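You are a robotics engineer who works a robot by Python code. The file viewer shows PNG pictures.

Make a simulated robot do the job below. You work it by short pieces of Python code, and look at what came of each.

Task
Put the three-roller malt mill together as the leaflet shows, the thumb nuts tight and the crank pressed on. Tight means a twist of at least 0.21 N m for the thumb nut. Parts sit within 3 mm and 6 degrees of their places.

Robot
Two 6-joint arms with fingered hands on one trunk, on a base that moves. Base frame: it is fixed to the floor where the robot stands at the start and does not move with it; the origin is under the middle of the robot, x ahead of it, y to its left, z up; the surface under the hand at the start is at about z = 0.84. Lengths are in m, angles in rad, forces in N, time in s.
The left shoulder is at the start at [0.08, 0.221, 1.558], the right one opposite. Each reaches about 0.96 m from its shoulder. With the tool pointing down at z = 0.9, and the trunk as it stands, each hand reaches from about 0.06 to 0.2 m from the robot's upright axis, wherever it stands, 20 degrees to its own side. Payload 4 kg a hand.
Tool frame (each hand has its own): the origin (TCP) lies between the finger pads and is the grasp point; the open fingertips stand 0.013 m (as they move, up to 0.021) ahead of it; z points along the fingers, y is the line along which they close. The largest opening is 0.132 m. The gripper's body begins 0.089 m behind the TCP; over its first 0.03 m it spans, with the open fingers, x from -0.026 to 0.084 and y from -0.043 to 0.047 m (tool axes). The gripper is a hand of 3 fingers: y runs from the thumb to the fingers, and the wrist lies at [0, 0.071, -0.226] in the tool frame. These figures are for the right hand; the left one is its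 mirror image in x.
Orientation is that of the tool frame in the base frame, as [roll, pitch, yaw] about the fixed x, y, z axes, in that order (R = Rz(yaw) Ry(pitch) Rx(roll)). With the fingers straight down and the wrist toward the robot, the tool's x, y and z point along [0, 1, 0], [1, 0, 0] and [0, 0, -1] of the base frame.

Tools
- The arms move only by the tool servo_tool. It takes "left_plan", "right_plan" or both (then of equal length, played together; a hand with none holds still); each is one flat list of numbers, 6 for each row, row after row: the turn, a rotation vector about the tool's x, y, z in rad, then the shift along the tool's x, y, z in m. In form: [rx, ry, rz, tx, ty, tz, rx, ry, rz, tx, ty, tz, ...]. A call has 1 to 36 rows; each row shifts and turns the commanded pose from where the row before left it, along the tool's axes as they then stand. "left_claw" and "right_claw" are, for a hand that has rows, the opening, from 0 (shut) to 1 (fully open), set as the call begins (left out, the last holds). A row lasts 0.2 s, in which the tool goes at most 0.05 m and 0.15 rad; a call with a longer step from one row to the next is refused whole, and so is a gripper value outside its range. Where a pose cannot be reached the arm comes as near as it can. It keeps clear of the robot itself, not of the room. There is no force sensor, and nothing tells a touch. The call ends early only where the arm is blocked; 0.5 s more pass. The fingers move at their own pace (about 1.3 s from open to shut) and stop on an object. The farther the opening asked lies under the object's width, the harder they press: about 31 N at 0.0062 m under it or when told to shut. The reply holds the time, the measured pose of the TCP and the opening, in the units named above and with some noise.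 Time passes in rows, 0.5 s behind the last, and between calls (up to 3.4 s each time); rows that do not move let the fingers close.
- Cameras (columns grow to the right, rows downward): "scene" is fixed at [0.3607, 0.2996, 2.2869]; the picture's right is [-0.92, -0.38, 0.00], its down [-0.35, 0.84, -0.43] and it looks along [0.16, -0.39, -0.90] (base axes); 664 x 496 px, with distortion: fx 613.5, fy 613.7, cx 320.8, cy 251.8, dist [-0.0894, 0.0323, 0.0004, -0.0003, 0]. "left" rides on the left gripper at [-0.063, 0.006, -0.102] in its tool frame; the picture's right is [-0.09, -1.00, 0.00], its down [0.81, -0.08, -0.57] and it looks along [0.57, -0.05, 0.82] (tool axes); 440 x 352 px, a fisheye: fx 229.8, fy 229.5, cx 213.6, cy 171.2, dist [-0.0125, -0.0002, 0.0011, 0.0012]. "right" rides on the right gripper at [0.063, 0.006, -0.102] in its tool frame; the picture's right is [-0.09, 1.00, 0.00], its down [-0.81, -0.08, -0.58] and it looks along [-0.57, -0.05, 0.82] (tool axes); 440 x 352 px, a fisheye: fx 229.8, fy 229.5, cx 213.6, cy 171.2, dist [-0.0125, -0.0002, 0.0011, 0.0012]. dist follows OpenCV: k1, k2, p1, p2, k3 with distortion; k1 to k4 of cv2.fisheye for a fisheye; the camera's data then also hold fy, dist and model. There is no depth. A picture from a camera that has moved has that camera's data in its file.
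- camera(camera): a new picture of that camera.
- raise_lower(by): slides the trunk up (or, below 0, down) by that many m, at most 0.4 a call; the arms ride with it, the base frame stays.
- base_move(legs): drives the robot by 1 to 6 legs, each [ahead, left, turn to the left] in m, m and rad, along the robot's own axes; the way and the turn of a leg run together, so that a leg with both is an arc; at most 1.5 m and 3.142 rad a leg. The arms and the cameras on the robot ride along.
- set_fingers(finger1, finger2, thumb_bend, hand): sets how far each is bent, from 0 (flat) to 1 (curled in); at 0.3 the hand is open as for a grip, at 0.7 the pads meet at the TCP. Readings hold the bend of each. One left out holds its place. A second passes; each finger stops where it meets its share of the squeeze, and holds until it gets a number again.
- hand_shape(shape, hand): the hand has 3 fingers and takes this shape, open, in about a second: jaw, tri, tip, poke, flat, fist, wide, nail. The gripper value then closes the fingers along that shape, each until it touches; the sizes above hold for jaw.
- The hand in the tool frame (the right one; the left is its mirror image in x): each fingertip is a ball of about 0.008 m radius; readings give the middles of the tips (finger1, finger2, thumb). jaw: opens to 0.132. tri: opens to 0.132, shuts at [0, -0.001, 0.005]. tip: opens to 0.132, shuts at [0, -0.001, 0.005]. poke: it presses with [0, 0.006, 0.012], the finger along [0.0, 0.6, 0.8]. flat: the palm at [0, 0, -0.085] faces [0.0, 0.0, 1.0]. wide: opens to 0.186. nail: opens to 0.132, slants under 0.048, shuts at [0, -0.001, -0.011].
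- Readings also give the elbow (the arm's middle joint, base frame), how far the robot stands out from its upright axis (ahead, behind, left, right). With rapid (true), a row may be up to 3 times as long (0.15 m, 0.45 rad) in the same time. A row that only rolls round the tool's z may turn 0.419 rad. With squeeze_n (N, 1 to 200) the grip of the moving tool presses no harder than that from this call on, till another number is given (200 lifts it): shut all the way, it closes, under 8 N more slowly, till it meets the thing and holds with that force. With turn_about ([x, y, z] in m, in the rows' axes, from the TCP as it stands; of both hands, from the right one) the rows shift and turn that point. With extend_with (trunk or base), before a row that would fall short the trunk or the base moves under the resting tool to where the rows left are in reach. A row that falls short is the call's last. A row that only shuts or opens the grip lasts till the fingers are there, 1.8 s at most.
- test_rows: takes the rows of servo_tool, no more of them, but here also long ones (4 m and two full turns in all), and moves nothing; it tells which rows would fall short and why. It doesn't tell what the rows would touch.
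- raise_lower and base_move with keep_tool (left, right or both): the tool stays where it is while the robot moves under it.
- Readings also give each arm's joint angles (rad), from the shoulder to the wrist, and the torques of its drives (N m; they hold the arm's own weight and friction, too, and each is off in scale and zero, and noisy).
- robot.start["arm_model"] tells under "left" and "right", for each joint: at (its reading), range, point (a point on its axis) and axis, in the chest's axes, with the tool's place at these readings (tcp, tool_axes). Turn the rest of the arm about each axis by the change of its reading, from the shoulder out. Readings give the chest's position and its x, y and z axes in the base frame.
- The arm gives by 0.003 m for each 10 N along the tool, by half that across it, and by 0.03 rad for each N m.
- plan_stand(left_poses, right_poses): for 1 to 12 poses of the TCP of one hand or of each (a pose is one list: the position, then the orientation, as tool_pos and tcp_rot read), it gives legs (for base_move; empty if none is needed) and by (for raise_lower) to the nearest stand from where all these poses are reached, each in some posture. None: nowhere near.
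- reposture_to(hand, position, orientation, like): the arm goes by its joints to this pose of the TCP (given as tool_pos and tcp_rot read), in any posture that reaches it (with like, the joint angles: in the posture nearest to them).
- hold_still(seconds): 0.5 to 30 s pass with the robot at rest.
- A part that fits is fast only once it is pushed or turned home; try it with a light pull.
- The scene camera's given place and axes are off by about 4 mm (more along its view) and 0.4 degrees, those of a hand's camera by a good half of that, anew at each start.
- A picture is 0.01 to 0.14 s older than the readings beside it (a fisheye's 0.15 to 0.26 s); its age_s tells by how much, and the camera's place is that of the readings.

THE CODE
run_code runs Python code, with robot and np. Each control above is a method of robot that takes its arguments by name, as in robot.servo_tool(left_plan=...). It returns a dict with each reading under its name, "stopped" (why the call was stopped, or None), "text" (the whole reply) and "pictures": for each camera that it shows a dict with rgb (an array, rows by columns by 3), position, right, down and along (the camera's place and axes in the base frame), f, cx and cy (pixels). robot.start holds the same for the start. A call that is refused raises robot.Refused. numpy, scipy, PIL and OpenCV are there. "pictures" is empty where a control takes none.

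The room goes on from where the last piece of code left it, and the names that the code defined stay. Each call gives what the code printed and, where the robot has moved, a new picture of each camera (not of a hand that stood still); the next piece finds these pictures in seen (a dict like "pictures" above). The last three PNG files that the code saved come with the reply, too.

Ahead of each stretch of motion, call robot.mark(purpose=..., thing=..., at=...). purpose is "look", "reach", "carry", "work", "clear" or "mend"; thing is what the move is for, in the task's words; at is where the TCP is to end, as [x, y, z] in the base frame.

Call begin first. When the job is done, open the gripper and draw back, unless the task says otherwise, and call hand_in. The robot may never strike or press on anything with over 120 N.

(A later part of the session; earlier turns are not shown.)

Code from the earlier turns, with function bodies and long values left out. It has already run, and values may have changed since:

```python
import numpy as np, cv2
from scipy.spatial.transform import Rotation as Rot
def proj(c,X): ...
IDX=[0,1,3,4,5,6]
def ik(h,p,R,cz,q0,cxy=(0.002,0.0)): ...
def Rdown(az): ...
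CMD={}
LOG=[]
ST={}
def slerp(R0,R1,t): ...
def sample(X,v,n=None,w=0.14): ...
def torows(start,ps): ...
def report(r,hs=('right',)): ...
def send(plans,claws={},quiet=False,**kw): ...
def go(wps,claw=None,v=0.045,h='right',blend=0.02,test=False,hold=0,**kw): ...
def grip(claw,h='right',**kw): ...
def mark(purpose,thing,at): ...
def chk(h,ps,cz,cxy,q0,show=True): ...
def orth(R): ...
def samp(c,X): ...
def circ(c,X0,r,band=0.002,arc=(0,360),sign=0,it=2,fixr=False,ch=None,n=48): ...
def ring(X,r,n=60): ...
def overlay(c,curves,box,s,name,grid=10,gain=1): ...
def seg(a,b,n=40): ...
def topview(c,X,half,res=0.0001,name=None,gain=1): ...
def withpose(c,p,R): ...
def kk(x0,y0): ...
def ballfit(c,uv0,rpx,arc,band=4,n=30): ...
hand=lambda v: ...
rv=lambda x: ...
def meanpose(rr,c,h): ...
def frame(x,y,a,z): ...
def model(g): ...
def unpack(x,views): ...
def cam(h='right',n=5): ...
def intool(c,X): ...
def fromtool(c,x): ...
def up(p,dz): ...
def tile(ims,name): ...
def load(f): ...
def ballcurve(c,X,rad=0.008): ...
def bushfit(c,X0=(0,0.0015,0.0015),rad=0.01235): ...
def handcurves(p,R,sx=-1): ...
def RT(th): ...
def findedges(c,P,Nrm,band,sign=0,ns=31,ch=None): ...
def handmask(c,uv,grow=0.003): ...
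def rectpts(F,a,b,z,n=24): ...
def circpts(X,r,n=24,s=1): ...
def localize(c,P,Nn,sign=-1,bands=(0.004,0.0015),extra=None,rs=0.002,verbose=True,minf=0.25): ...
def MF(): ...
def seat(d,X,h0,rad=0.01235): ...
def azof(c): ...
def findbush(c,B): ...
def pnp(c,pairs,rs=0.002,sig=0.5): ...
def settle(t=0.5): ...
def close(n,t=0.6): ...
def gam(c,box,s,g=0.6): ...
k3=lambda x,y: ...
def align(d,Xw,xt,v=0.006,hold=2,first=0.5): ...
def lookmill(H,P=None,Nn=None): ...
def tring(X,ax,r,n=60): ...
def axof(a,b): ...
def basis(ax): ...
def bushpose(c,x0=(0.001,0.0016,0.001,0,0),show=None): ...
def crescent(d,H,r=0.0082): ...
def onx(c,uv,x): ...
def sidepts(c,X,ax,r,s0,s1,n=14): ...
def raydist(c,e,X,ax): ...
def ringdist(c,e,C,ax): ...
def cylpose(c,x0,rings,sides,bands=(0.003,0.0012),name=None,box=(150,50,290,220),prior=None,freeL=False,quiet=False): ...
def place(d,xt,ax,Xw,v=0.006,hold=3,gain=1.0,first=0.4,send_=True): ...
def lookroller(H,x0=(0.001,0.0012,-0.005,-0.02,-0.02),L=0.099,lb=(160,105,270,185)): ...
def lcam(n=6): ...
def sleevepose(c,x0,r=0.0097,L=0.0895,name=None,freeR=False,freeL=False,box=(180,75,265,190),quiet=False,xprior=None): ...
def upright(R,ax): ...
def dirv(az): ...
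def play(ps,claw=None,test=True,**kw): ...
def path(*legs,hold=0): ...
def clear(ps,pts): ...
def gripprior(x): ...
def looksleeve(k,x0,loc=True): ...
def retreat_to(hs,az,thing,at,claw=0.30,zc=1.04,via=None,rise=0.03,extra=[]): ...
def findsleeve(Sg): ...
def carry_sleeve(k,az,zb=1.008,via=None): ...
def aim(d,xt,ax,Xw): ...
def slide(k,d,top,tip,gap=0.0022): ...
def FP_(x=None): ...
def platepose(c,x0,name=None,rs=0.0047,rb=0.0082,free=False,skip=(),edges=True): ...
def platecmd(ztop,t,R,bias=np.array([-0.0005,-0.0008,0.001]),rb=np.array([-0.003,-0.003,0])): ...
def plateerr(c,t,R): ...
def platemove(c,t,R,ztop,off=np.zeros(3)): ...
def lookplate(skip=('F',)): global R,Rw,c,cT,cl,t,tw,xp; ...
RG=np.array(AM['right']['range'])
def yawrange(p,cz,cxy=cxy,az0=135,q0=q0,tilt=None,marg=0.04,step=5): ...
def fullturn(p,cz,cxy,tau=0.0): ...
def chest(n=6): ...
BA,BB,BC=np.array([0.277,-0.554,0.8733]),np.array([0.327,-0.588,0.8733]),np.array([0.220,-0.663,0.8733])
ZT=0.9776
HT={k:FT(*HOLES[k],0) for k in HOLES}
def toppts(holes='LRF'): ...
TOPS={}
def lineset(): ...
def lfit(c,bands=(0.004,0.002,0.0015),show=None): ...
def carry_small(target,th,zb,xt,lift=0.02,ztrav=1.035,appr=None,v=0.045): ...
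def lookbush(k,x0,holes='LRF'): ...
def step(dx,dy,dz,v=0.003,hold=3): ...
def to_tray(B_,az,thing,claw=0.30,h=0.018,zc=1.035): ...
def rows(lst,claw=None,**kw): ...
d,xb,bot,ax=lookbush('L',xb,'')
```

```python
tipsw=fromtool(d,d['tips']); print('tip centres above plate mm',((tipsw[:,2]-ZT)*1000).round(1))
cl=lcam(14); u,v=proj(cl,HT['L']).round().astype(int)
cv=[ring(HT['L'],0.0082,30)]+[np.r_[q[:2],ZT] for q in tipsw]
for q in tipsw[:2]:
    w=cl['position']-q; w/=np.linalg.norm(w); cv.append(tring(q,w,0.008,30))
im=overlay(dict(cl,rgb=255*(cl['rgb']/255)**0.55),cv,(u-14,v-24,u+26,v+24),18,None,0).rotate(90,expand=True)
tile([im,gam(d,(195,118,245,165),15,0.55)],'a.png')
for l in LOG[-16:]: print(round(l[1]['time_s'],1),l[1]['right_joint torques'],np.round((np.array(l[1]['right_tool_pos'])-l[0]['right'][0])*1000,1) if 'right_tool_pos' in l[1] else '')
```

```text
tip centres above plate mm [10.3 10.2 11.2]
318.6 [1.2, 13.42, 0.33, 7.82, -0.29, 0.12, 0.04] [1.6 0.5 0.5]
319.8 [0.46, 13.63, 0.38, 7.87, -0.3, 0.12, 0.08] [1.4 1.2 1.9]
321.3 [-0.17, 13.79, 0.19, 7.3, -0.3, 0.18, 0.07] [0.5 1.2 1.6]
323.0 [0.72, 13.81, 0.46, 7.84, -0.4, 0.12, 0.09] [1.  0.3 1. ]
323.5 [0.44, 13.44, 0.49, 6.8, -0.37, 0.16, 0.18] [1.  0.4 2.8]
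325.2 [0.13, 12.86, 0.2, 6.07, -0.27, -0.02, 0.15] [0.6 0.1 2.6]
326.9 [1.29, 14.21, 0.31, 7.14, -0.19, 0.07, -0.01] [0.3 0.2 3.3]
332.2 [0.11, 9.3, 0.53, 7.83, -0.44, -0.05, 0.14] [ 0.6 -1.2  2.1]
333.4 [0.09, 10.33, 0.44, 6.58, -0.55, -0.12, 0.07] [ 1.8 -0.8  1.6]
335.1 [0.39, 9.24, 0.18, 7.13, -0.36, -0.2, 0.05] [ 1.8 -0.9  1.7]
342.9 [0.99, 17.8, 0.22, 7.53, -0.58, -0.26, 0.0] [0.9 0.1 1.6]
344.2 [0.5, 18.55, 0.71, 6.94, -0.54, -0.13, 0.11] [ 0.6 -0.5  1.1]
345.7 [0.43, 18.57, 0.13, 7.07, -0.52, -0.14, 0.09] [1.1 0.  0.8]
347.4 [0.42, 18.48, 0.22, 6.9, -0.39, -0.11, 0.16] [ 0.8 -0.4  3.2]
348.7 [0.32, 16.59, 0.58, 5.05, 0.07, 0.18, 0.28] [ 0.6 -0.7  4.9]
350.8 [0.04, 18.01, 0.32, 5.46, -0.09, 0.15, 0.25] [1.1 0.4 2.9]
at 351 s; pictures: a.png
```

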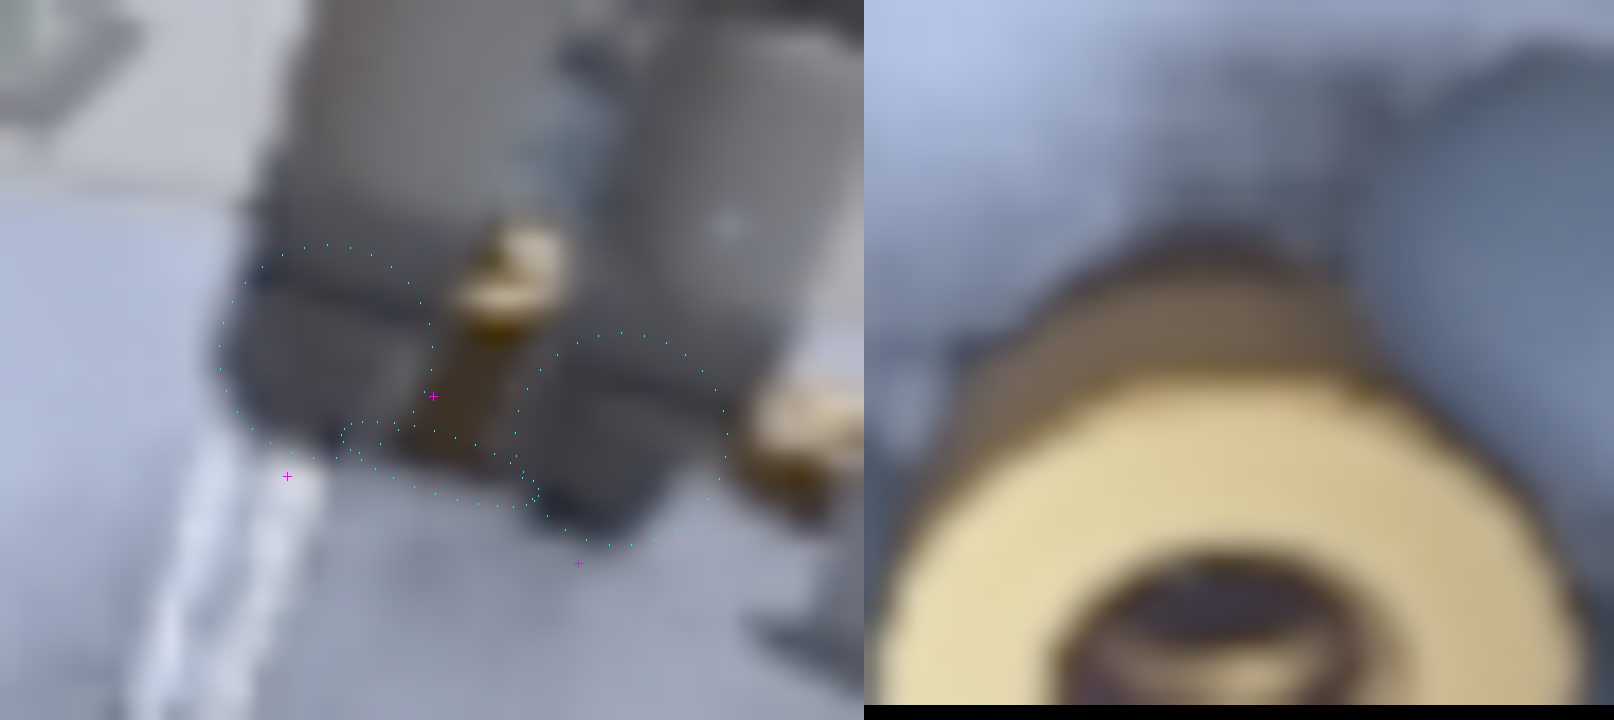

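```python
rows([(-0.4,-0.1,0.3),(-0.8,-0.2,0.6),(-0.8,-0.2,0.6)])
mark('clear','bush',up(CMD['right'][0],0.05))
grip(0.22); settle(0.5)
d,xb2,bot,ax=lookbush('L',(0.000,0.001,0.007,0,0),'')
```

```text
t351.5 right [0.7244 0.0029 0.9918] err mm [1.8 0.6 2.3] rot [-0.001 -0.004 -0.004] w 0.0162 q [-0.372, 0.543, 0.0, 1.134, -0.703, -1.756, -1.506] stopped None
t353.2 right [0.7228 0.002  0.9904] err mm [ 0.2 -0.3  0.9] rot [ 0.001 -0.001 -0.003] w 0.027 q [-0.372, 0.541, 0.0, 1.133, -0.702, -1.754, -1.506] stopped None
localize: n 50 shift mm [-0.9 -1.1  0.1] rot [-0.0007 -0.0001  0.0005] bias px 0.29 res 0.07 true-cmd mm [-1.1 -0.7  3.3] rot [-0.002 -0.002 -0.004]
top [0.0005 0.0009 0.0073] lean deg [-1.1  0.5] bottom [0.0001 0.0011 0.0258] res 0.07
bottom - hole mm [  0.2   0.3 -11.7] top - hole [-0.1  0.1  6.8] hole in tool [-0.0004  0.0008  0.0151]
at 354 s; pictures: scene, right, a.png
```

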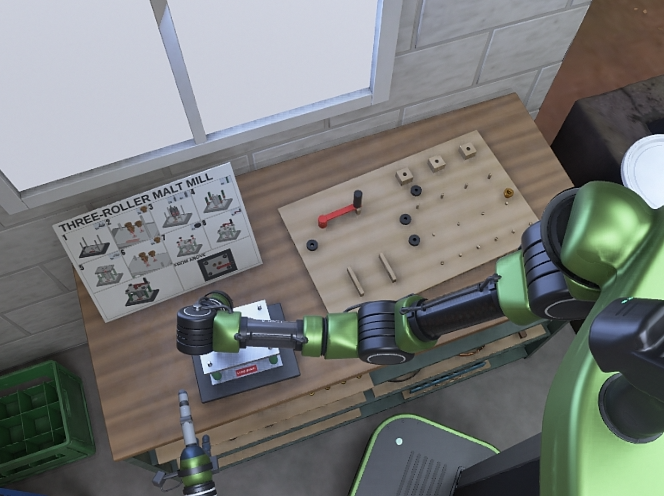

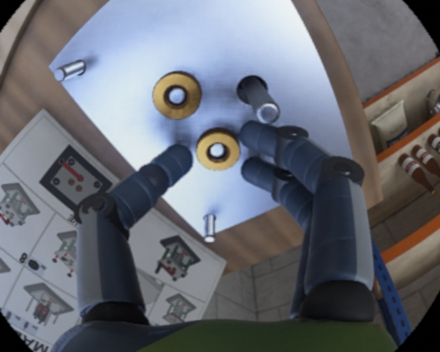

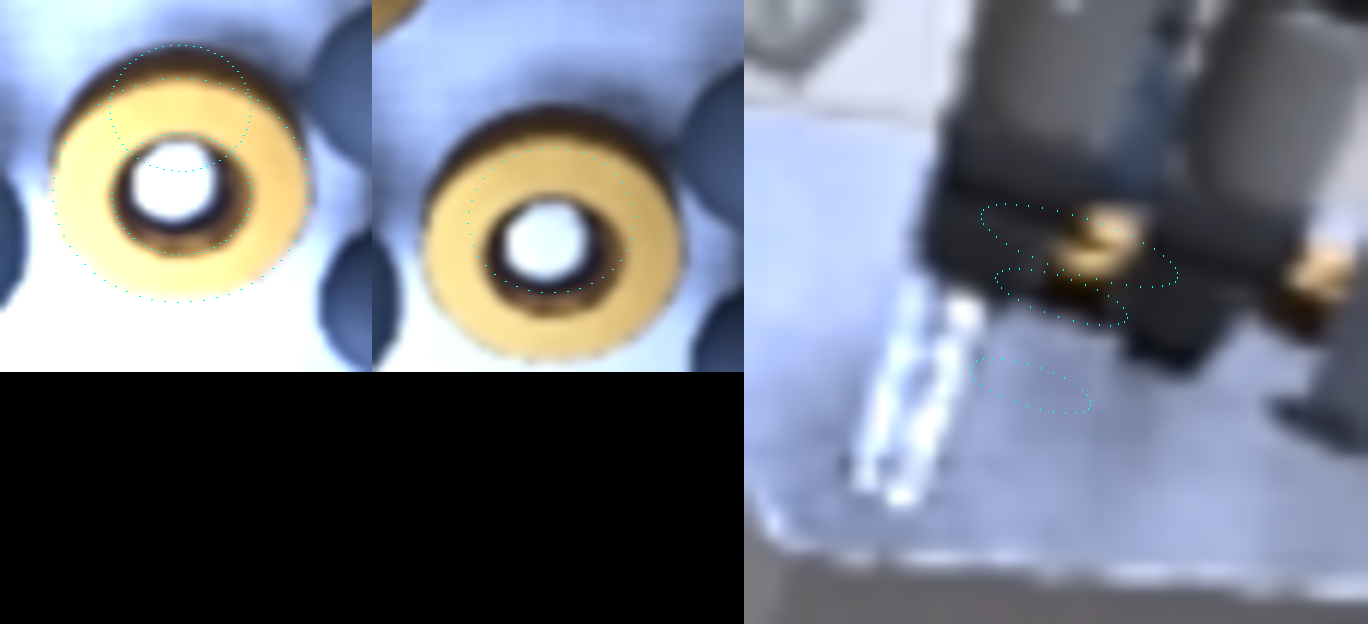

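```python
ps=to_tray(BC,30,'bush',zc=1.038)
print(len(ps),robot.test_rows(right_plan=torows(CMD['right'],ps))['text'][:80])
play(ps,0.28)
c=cam('right',6); X=findbush(c,BC); print(X); X=X[0]
print(intool(c,X)); overlay(c,[ring(X,0.01235)],(120,60,320,220),5,'a.png',0)
```

```text
29 every row is in reach
right fingertips at the last pose, as now bent (base frame
t356.1 right [ 0.6195 -0.1395  1.0398] err mm [400.5 523.5 149.5] rot [-0.001 -0.007  0.972] w 0.0373 q [-0.147, 0.225, 0.0, 1.756, -0.764, -2.012, -1.679] stopped None
(array([ 0.1898, -0.6421,  0.8733]), np.float64(0.04495383655443485), np.float64(2.4454208598786687e-06))
[ 0.3908 -0.5341  0.1623]
at 356 s; pictures: scene, right, a.png
```

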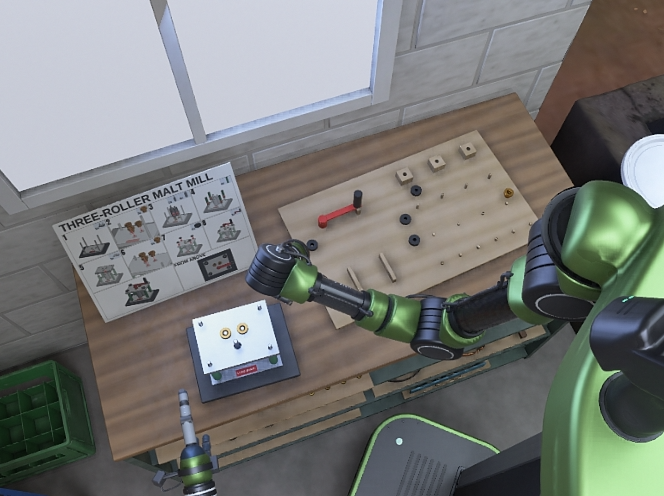

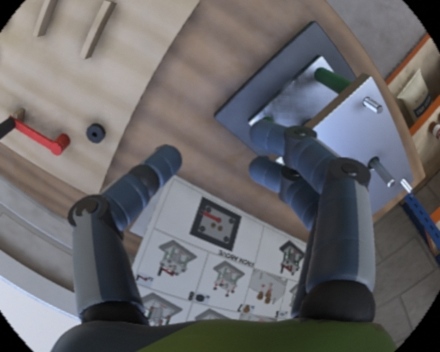

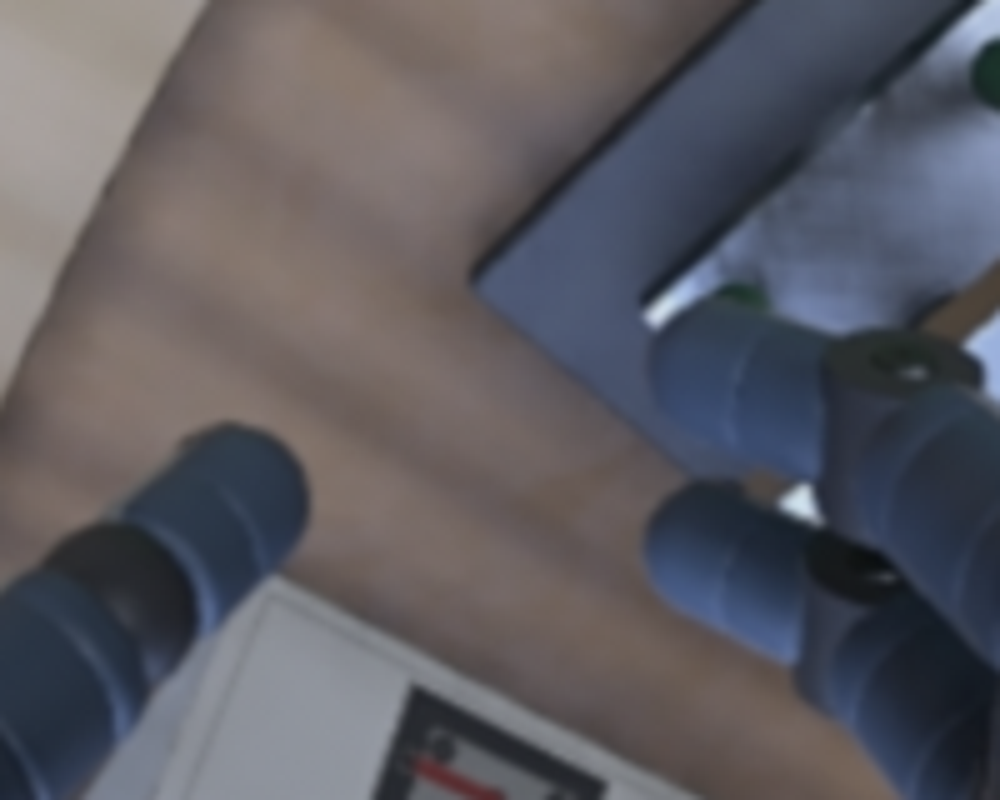

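```python
print(LOG[-1][1]['text'][:900])
pr,Rr=c['tp']
for i,(q,Rq) in enumerate(ps[6:14],6): print(i,((pr-q)*1000).round(1),Rot.from_matrix(Rr@Rq.T).as_rotvec().round(3))
```

```text
time_s: 356.1
left_tool_pos: [0.6928, 0.2046, 1.0257]
left_tcp_rot: [-2.06, 0.015, -2.499]
left_grip_width: 0.1319
left_shape: jaw
left_bend: [0.3, 0.3, 0.3]
left_fingertips: [[-0.0118, 0.0738, 0.0051], [0.0115, 0.0744, 0.0051], [0.0, -0.0751, 0.0035]]
left_joint angles: [0.222, 0.028, 0.0, 1.424, 1.847, -1.189, 1.337]
left_joint torques: [-2.09, 9.32, -2.27, 7.43, 0.8, -0.09, -0.16]
left_elbow: [0.2231, 0.3173, 1.1491]
right_tool_pos: [0.6195, -0.1395, 1.0398]
right_tcp_rot: [3.139, 0.006, 3.066]
right_grip_width: 0.0373
right_shape: jaw
right_bend: [0.59, 0.59, 0.59]
right_fingertips: [[0.012, 0.0267, 0.0048], [-0.0122, 0.0262, 0.0054], [0.0002, -0.0278, 0.0034]]
right_joint angles: [-0.147, 0.225, 0.0, 1.756, -0.764, -2.012, -1.679]
right_joint torques: [0.04, 12.06, 0.58, 6.31, -0.54, -0.23, 0.11]
right_elbow: [0.296, -0.1163, 1.1651]
right hand out of reach, approached as far as the
6 [-36.9 -53.4  -3.9] [ 0.003 -0.005 -0.119]
7 [-11.  -19.2  -3.2] [ 0.002 -0.005 -0.026]
8 [14.7 14.8  1.8] [ 0.002 -0.005  0.039]
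9 [40.4 48.8  7. ] [ 0.002 -0.005  0.102]
10 [66.1 82.8 12.3] [ 0.002 -0.006  0.165]
11 [ 91.9 116.8  17.5] [ 0.002 -0.006  0.228]
12 [117.6 150.8  22.7] [ 0.002 -0.006  0.291]
13 [143.3 184.7  28. ] [ 0.001 -0.006  0.354]
at 356 s; pictures: none, as the robot has not moved
```

```python
print(LOG[-1][1]['text'][850:]); print(LOG[-1][1].keys())
```

```text
right hand out of reach, approached as far as the arm can: row 9 (row 9: joint 5 at its end (1 is at the shoulder); short by 0.02 m and 0.035 rad)
right joints allow a turn about the tool's z of: [0.0, -1.396]
trunk travel left (down, up): [-0.776, 0.064]
robot x, y, heading: [0.0935, 0.0875, -0.004]
stands out: [0.634, 0.29, 0.369, 0.302]
chest position: [0.0991, 0.0873, 1.5227]
chest axes: [[1.0, -0.0031, -0.0024], [0.0031, 1.0, -0.0004], [0.0024, 0.0004, 1.0]]
dict_keys(['stopped', 'text', 'time_s', 'left_tool_pos', 'left_tcp_rot', 'left_grip_width', 'left_shape', 'left_bend', 'left_fingertips', 'left_joint angles', 'left_joint torques', 'left_elbow', 'right_tool_pos', 'right_tcp_rot', 'right_grip_width', 'right_shape', 'right_bend', 'right_fingertips', 'right_joint angles', 'right_joint torques', 'right_elbow', 'right hand out of reach, approached as far as the arm can', "right joints allow a turn about the tool's z of", 'trunk travel left (down, up)', 'robot x, y, heading', 'stands out', 'chest position', 'chest axes'])
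at 356 s; pictures: none, as the robot has not moved
```

```python
def probe():
    "commanded pose from the test tool's fingertip report"
    import re
    tx=robot.test_rows(right_plan=[0.0]*6)['text']; print(tx)
    return np.array(eval(re.search(r'\[\[.*\]\]',tx).group(0)))
tp_=probe(); tips=np.array(ST['r']['right_fingertips'])
print('read',(pr+tips@Rr.T).round(4)); print('row9',(ps[8][0]+tips@ps[8][1].T).round(4))
def margins(ps,show=False):
    q=np.array(ST['r']['right_joint angles']); ch=ST['r']['chest position']; worst=9; qs=[]
    for p_,R_ in ps:
        q,e,_=ik('right',p_,R_,ch[2],q,ch[:2]); m=np.minimum(q-RG[:,0],RG[:,1]-q)[IDX].min(); worst=min(worst,m if e<0.001 else -e); qs.append(q)
    if show: print(np.array(qs).round(2))
    return worst
_send0=send
def send(plans,claws={},quiet=False,**kw):
    r=_send0(plans,claws,quiet,**kw)
    bad=[k for k in r if 'out of reach' in k]
    if bad: print(bad[0],r[bad[0]]); raise RuntimeError('fell short')
    return r
def play(ps,claw=None,test=True,minm=0.03,**kw):
    assert len(ps)<=36,len(ps)
    if test:
        t=robot.test_rows(right_plan=torows(CMD['right'],ps)); m=margins(ps)
        if 'every row' not in t['text'] or m<minm: print(len(ps),m,t['text']); raise RuntimeError('not in reach')
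    return send({'right':ps},{'right':claw},**kw)
```

```text
every row is in reach
right fingertips at the last pose, as now bent (base frame): [[0.609, -0.111, 1.034], [0.632, -0.114, 1.034], [0.616, -0.167, 1.035]]
read [[ 0.6089 -0.1118  1.0343]
 [ 0.633  -0.1141  1.0338]
 [ 0.6166 -0.167   1.0356]]
row9 [[ 0.5953 -0.1262  1.0325]
 [ 0.6193 -0.1295  1.0319]
 [ 0.6008 -0.1817  1.0339]]
at 356 s; pictures: scene
```

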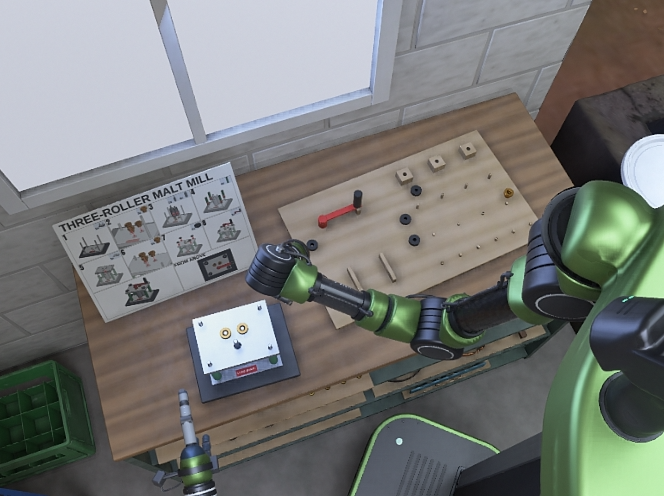

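```python
CMD['right']=(pr-np.array([0.0005,-0.0003,0.0]),Rr)
hs=up(BC,0.018)-np.array([0.001,0,0.001])
W=[(np.array([0.52,-0.30,0.99]),Rdown(80)),(np.array([0.27,-0.60,0.945]),Rdown(35)),(up(hs,0.03),Rdown(30)),(hs,Rdown(30))]
ps=path((W,0.045,0.02),hold=3); print(margins(ps[1:]))
t=robot.test_rows(right_plan=torows(CMD['right'],ps))['text']; print(t[:60])
if 'every row' in t and margins(ps[1:])>0.02:
    play(ps,0.30,test=False)
    c=cam('right',6); X=findbush(c,BC); print(X); X=X[0]
    print(intool(c,X)); overlay(c,[ring(X,0.01235)],(120,60,320,220),5,'a.png',0)
```

```text
0.05227485524016773
every row is in reach
right fingertips at the last pose, as 
t361.2 right [ 0.2211 -0.6631  0.8908] err mm [ 2.1 -0.1  0.5] rot [-0.003 -0.003 -0.002] w 0.0395 q [1.356, 0.351, 0.0, 1.136, -0.686, -1.304, -1.756] stopped None
(array([ 0.2232, -0.6619,  0.8733]), np.float64(0.01235797702415358), np.float64(0.05812665008024027))
[-0.0005  0.0025  0.0176]
at 361 s; pictures: scene, right, a.png
```

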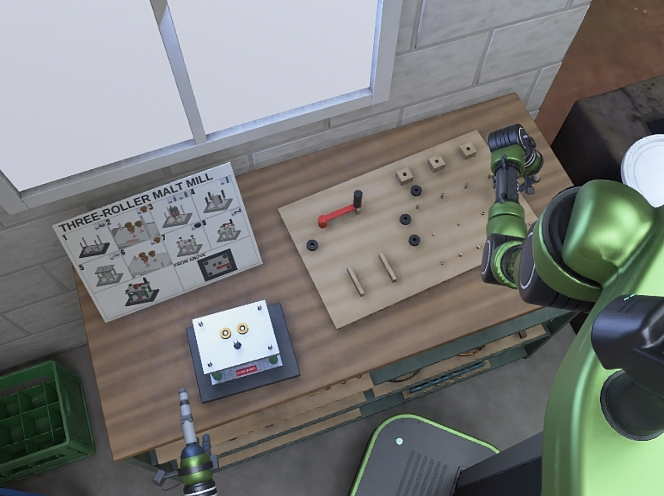

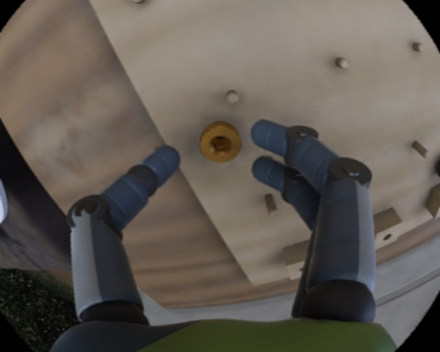

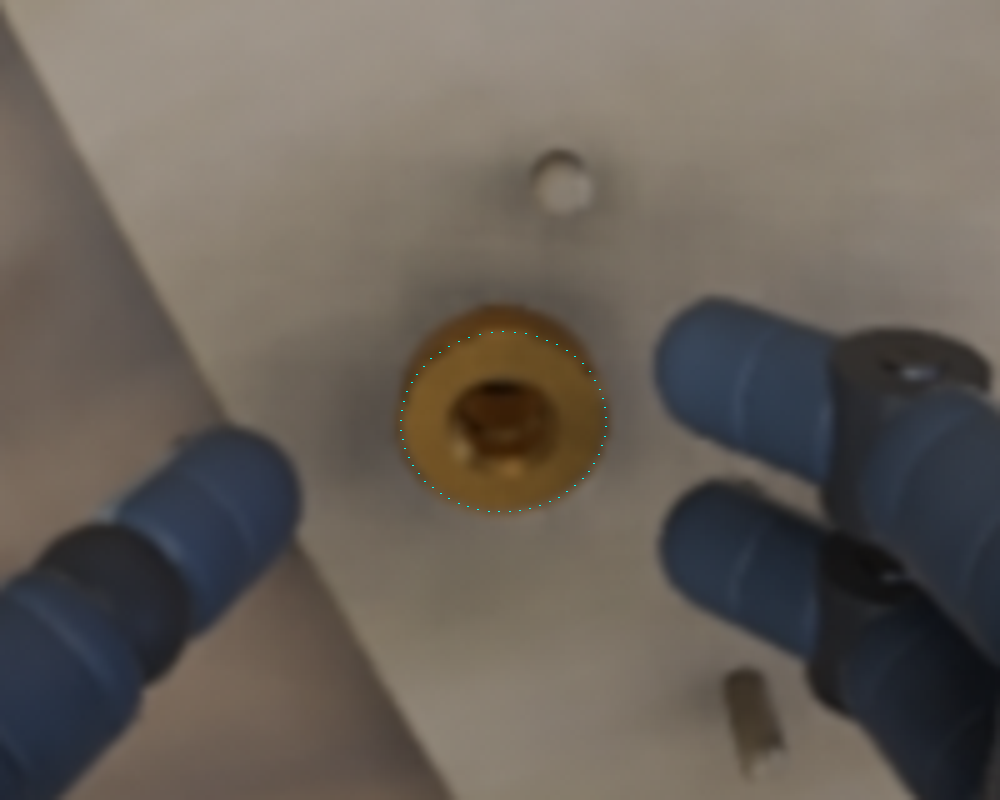

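```python
align(c,X,[0.0005,0.0014,0.0028],v=0.010,hold=2)
c=cam('right',4); xx=bushfit(c)[0]; print('before closing',xx)
if 0.0012<xx[2]<0.0042:
    close(7)
    c=cam('right',6); x0=bushfit(c)[0]; print(x0); ims=[]; xb=bushpose(c,np.r_[x0+[0.0008,0,-0.0017],0,0],show=ims); tile(ims+[gam(c,(170,110,290,200),5)],'a.png')
```

```text
move mm [  1.5  -0.4 -14.8]
t362.5 right [ 0.2221 -0.6633  0.8757] err mm [1.6 0.1 0.2] rot [-0.001 -0.002 -0.001] w 0.0395 q [1.354, 0.367, 0.0, 1.07, -0.695, -1.267, -1.721] stopped None
before closing [-0.0003  0.0005  0.0038]
w 0.0162 [[0.0119, 0.0182, 0.005], [-0.0119, 0.016, 0.0048], [0.0002, -0.0162, 0.0043]]
[0.     0.0015 0.0029]
top [0.0016 0.0016 0.0003] lean deg [-0.4 -0.6] bottom [0.0015 0.0015 0.0188] res 0.09
at 365 s; pictures: scene, right, a.png
```

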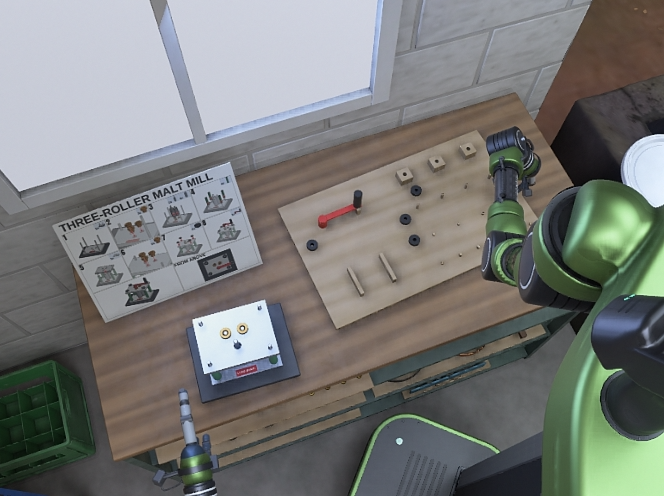

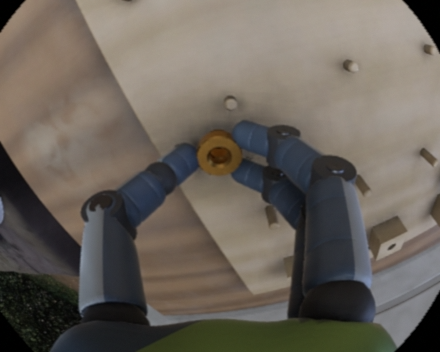

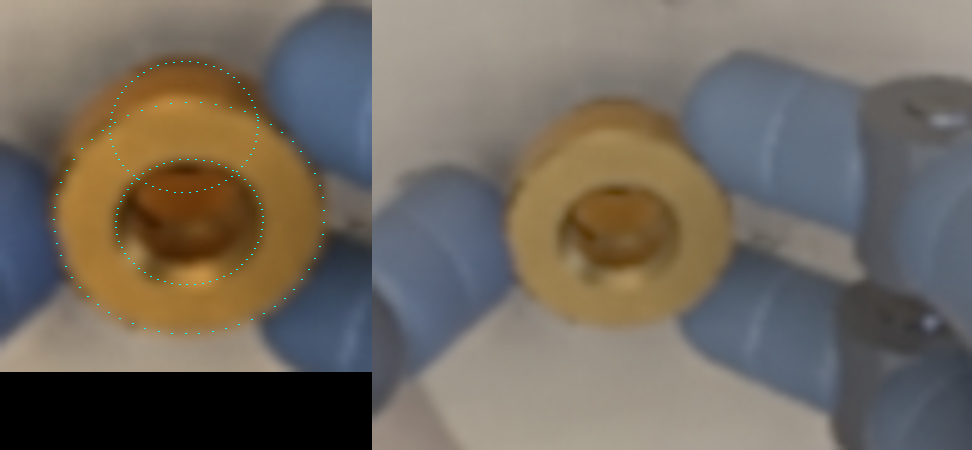

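```python
mark('carry','bush',up(HT['F'],0.008))
ps=carry_small(TOPS['F'],-90,1.0195,[0.0008,0.0015,0.020],ztrav=1.05); print(len(ps),margins(ps)); play(ps)
d,xb,bot,ax=lookbush('F',xb,'')
print('to shaft top',((fromtool(d,bot)-TOPS['F'])*1000).round(1))
cl=lcam(8); u,v=proj(cl,TOPS['F']).round().astype(int)
overlay(cl,[ring(TOPS['F'],0.0034,16),ring(fromtool(d,bot),0.0076,30)],(u-26,v-26,u+36,v+26),12,None,0,gain=1.5).rotate(90,expand=True).save('b.png')
```

```text
33 0.23875364428359536
t372.5 right [0.6866 0.0178 1.0365] err mm [-0.8 -0.  -1. ] rot [-0.006  0.     0.003] w 0.0159 q [-0.422, 0.379, 0.0, 1.524, -0.679, -1.662, -1.979] stopped None
localize: n 53 shift mm [-1.4 -0.6  1.2] rot [ 0.0011 -0.0019 -0.0011] bias px 0.11 res 0.09 true-cmd mm [-1.7 -1.   0.3] rot [-0.006 -0.002  0.003]
top [0.0003 0.0009 0.001 ] lean deg [2.7 1.8] bottom [0.0012 0.0014 0.0194] res 0.09
bottom - hole mm [-0.7  0.7 39.8] top - hole [ 0.3  0.9 58.2] hole in tool [0.0003 0.0007 0.0602]
to shaft top [-0.6 -0.4  3.8]
at 373 s; pictures: scene, right, a.png, b.png
```

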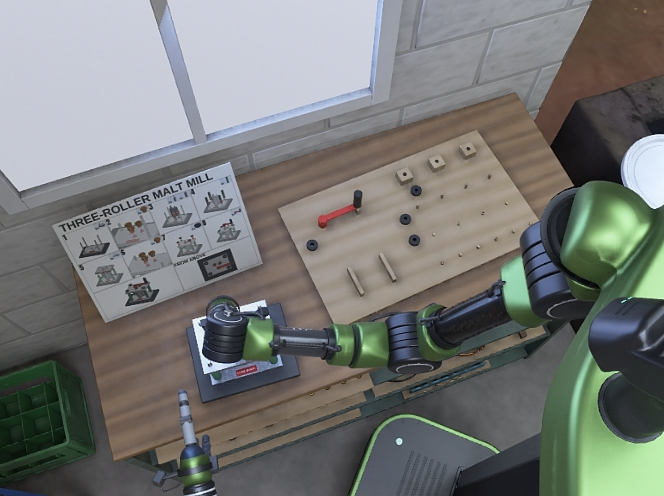

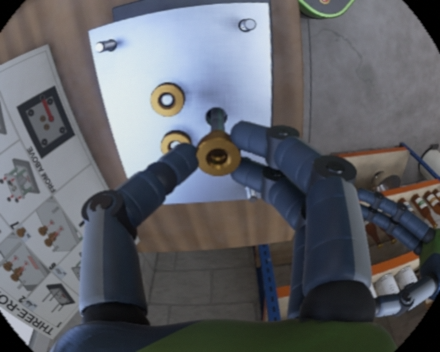

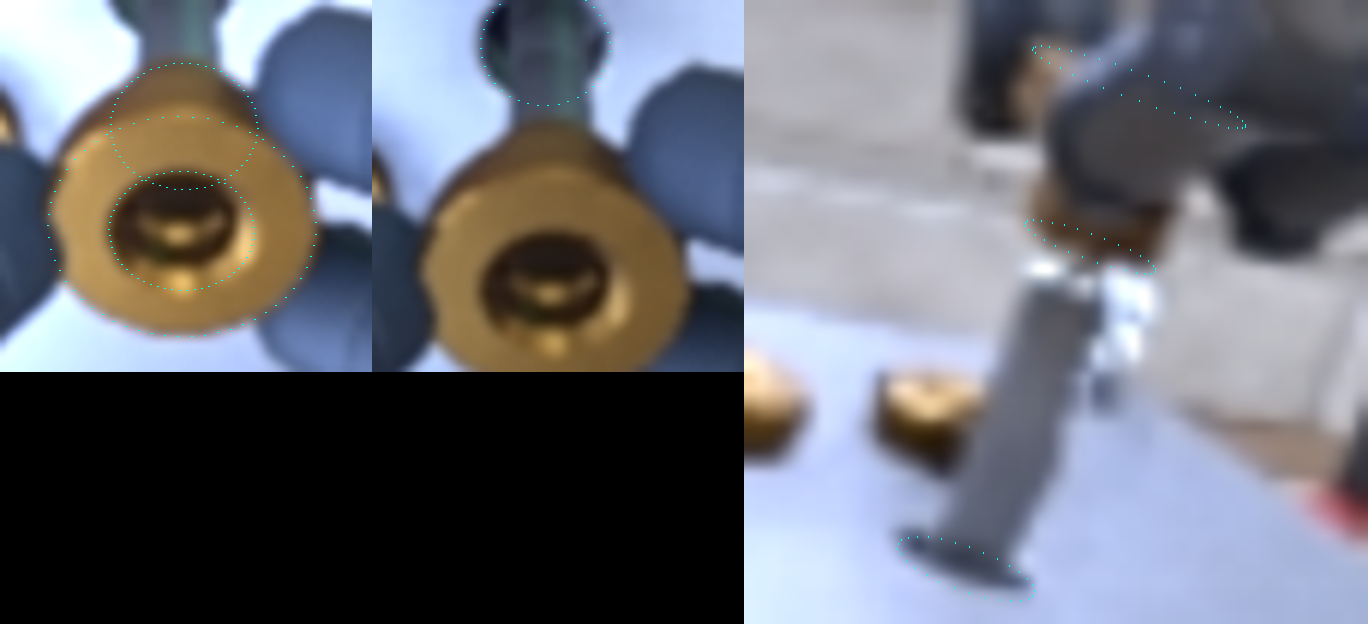

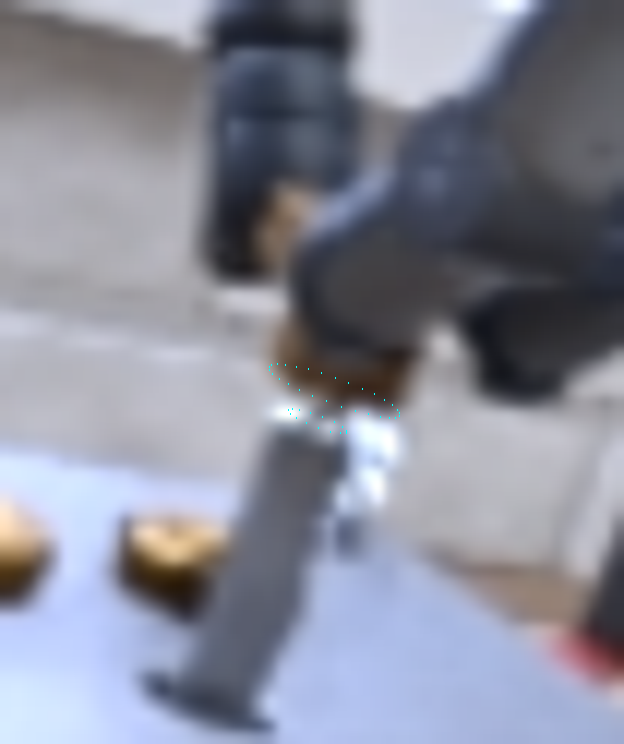

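```python
rows([(0.8,0.3,-0.6),(0.9,0.3,-2),(0.9,0.3,-4),(0.9,0.2,-6),(0.8,0.1,-8),(0.7,0.0,-10),(0.7,0,-10),(0.7,0,-10),(0.7,0,-10)])
d,xb,bot,ax=lookbush('F',xb,'')
```

```text
t374.4 right [0.6892 0.0168 1.0267] err mm [ 1.1 -1.  -0.8] rot [-0.006  0.     0.003] w 0.0159 q [-0.421, 0.377, 0.0, 1.497, -0.677, -1.639, -1.963] stopped None
localize: n 50 shift mm [-2.5 -0.6  0.4] rot [-0.001   0.0007 -0.0008] bias px -0.03 res 0.08 true-cmd mm [-1.2 -1.6 -0. ] rot [-0.007  0.001  0.002]
top [0.0002 0.0009 0.0012] lean deg [1.9 1.8] bottom [0.0008 0.0015 0.0197] res 0.08
bottom - hole mm [ 0.8  0.3 29.1] top - hole [ 1.6  0.4 47.6] hole in tool [0.0008 0.0019 0.0499]
at 374 s; pictures: scene, right, a.png
```

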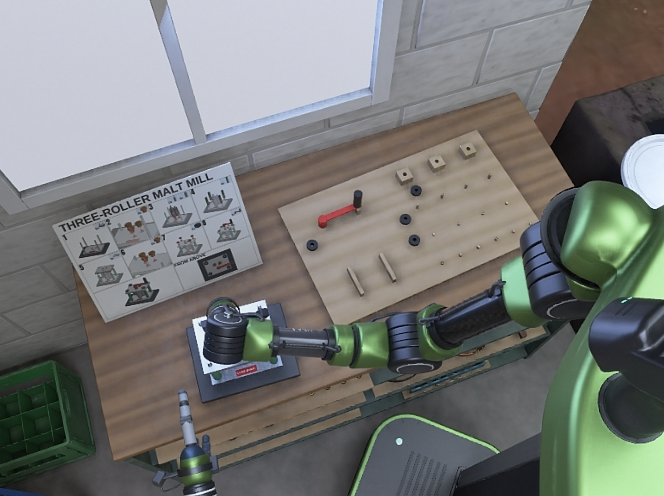

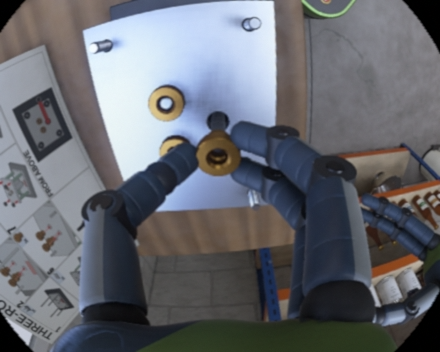

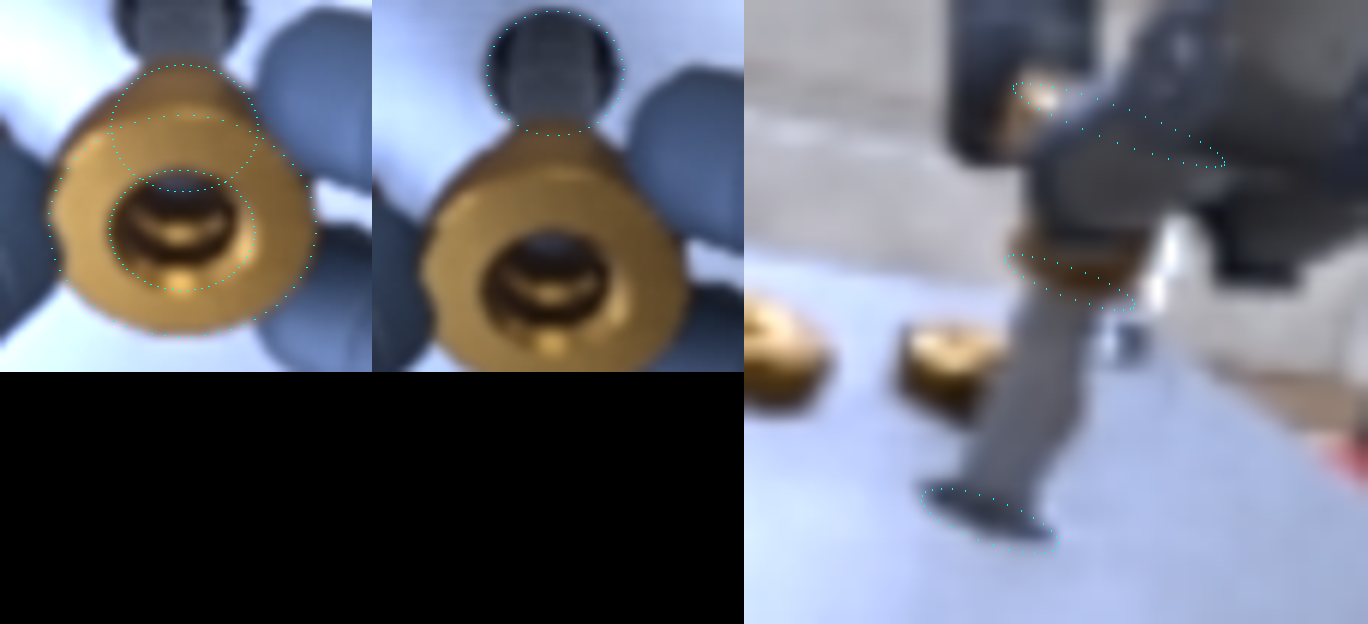

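```python
p=CMD['right'][0]; dv=np.array([-0.0007,-0.0003,0])
play(path(([(p+dv+[0,0,-0.006],None),(p+dv+[0,0,-0.028],None)],0.005,0.001),hold=3),test=False)
d,xb,bot,ax=lookbush('F',xb,''); print(crescent(d,HT['F']))
```

```text
t376.7 right [0.6887 0.0175 0.9983] err mm [ 1.3 -0.  -1.2] rot [-0.006  0.     0.003] w 0.0159 q [-0.422, 0.361, 0.0, 1.435, -0.675, -1.58, -1.915] stopped None
localize: n 40 shift mm [-1.7 -0.9  0.7] rot [-0.0006  0.0007 -0.0005] bias px -0.04 res 0.12 true-cmd mm [-1.5 -1.2 -0.6] rot [-0.007  0.001  0.003]
top [0.0011 0.0011 0.0007] lean deg [-4.1 -0.2] bottom [-0.0002  0.001   0.0192] res 0.15
bottom - hole mm [0.8 0.7 1.1] top - hole [-0.2  0.1 19.6] hole in tool [0.0002 0.001  0.0213]
[0.31, 0.51, 0.64, 0.83, 0.76, 0.47, 0.47]
at 377 s; pictures: scene, right, a.png
```

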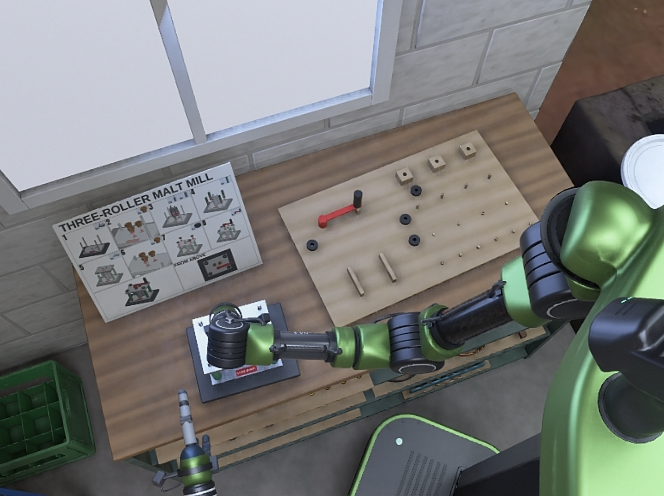

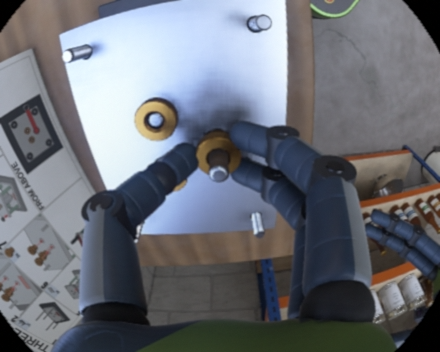

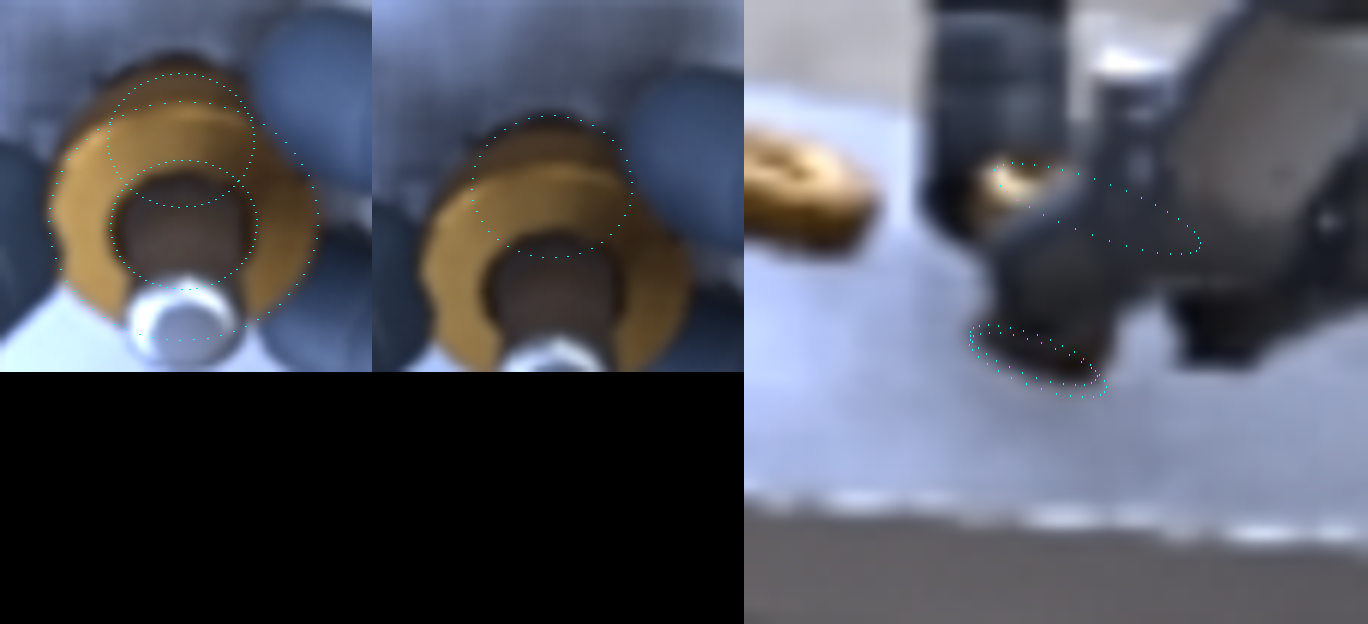

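```python
rows([(0.2,-0.2,-0.3),(0.2,-0.2,-1.3),(0.2,-0.2,-2.4),(0.2,-0.2,-3.4),(0.2,-0.2,-3.4),(0.2,-0.2,-3.4),(0.2,-0.2,-3.4)])
d,xb2,bot2,ax=lookbush('F',(0.0002,0.0009,0.0012,0.03,0.03),''); print(ST['r']['right_joint torques'])
```

```text
t378.2 right [0.6879 0.017  0.9958] err mm [ 0.3 -0.3 -0.3] rot [-0.006  0.     0.003] w 0.0159 q [-0.422, 0.361, 0.0, 1.429, -0.675, -1.574, -1.909] stopped None
localize: n 40 shift mm [-1.7 -0.2  0.6] rot [-0.0013  0.0011 -0.0005] bias px -0.04 res 0.13 true-cmd mm [-1.8 -0.8  0.1] rot [-0.008  0.001  0.003]
top [0.001  0.0011 0.0009] lean deg [-3.2 -0.3] bottom [-0.0001  0.001   0.0194] res 0.10
bottom - hole mm [ 0.6  0.9 -1.8] top - hole [-0.3  0.4 16.7] hole in tool [0.0002 0.0007 0.0186]
[0.73, 15.42, 0.64, 7.64, -0.5, -0.07, 0.09]
at 378 s; pictures: scene, a.png
```

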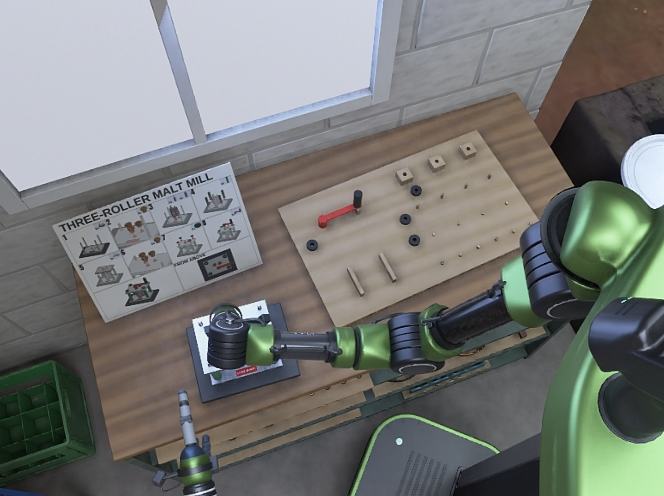

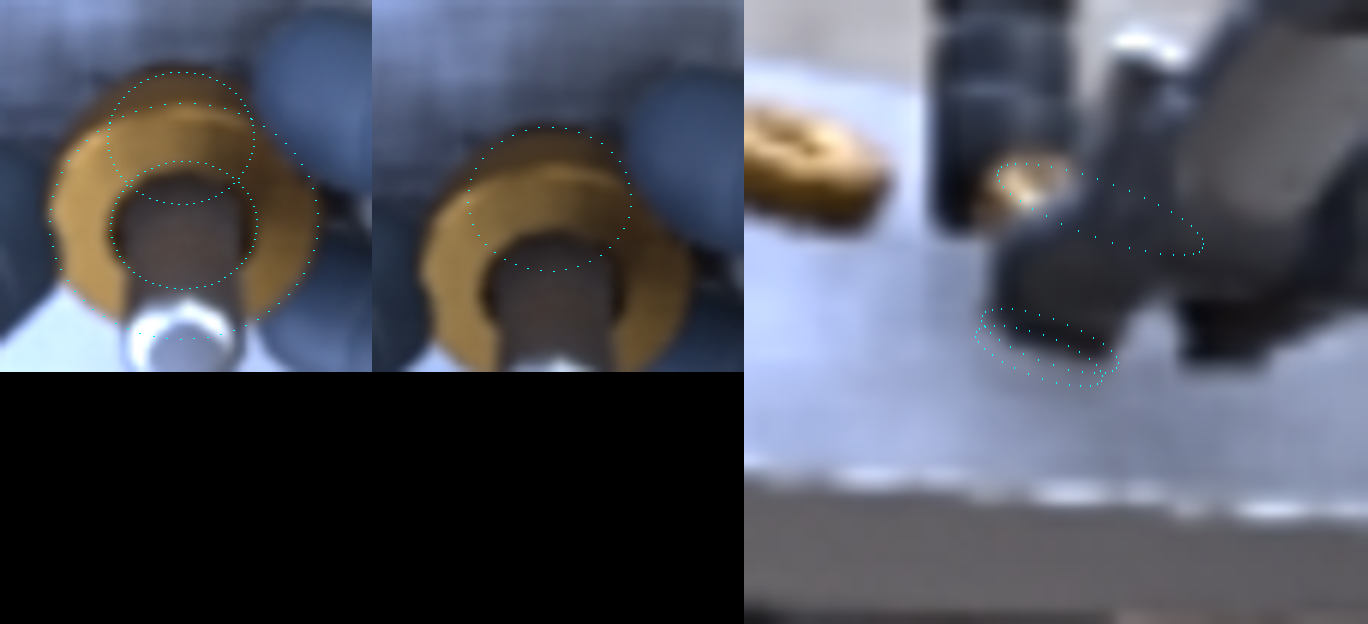

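```python
rows([(0,0,-1),(0,0,-2),(0,0,-2.6)])
mark('clear','bush',up(CMD['right'][0],0.05))
grip(0.2); settle(0.5)
c=cam('right',8); d=localize(c,*toppts(''),bands=(0.004,0.0015,0.001)); cl=lcam(8)
tile([overlay(d,[ring(up(HT[k],0.0073),0.0122,50) for k in 'LRF'],(130,90,270,210),6,None,0),overlay(cl,[ring(up(HT[k],0.0073),0.0122,40) for k in 'LRF'],(205,135,265,205),12,None,0,gain=1.4).rotate(90,expand=True)],'a.png')
for nm,B_ in (('n1',(0.65,-0.33)),): print(intool(d,HT['F']))
```

```text
t379.1 right [0.6865 0.0175 0.9934] err mm [-1.1  0.2 -0.1] rot [-0.006  0.     0.003] w 0.0159 q [-0.422, 0.36, 0.0, 1.422, -0.675, -1.567, -1.906] stopped None
t380.1 right [0.6862 0.0177 0.9931] err mm [-1.4  0.4 -0.4] rot [-0.008 -0.001  0.004] w 0.0261 q [-0.422, 0.36, 0.0, 1.422, -0.675, -1.567, -1.904] stopped None
localize: n 38 shift mm [-1.2 -0.7  0.6] rot [-0.0001 -0.0003 -0.0004] bias px -0.02 res 0.11 true-cmd mm [-2.4 -0.7 -0. ] rot [-0.008 -0.001  0.002]
[-0.0001  0.0003  0.0159]
at 381 s; pictures: scene, right, a.png
```

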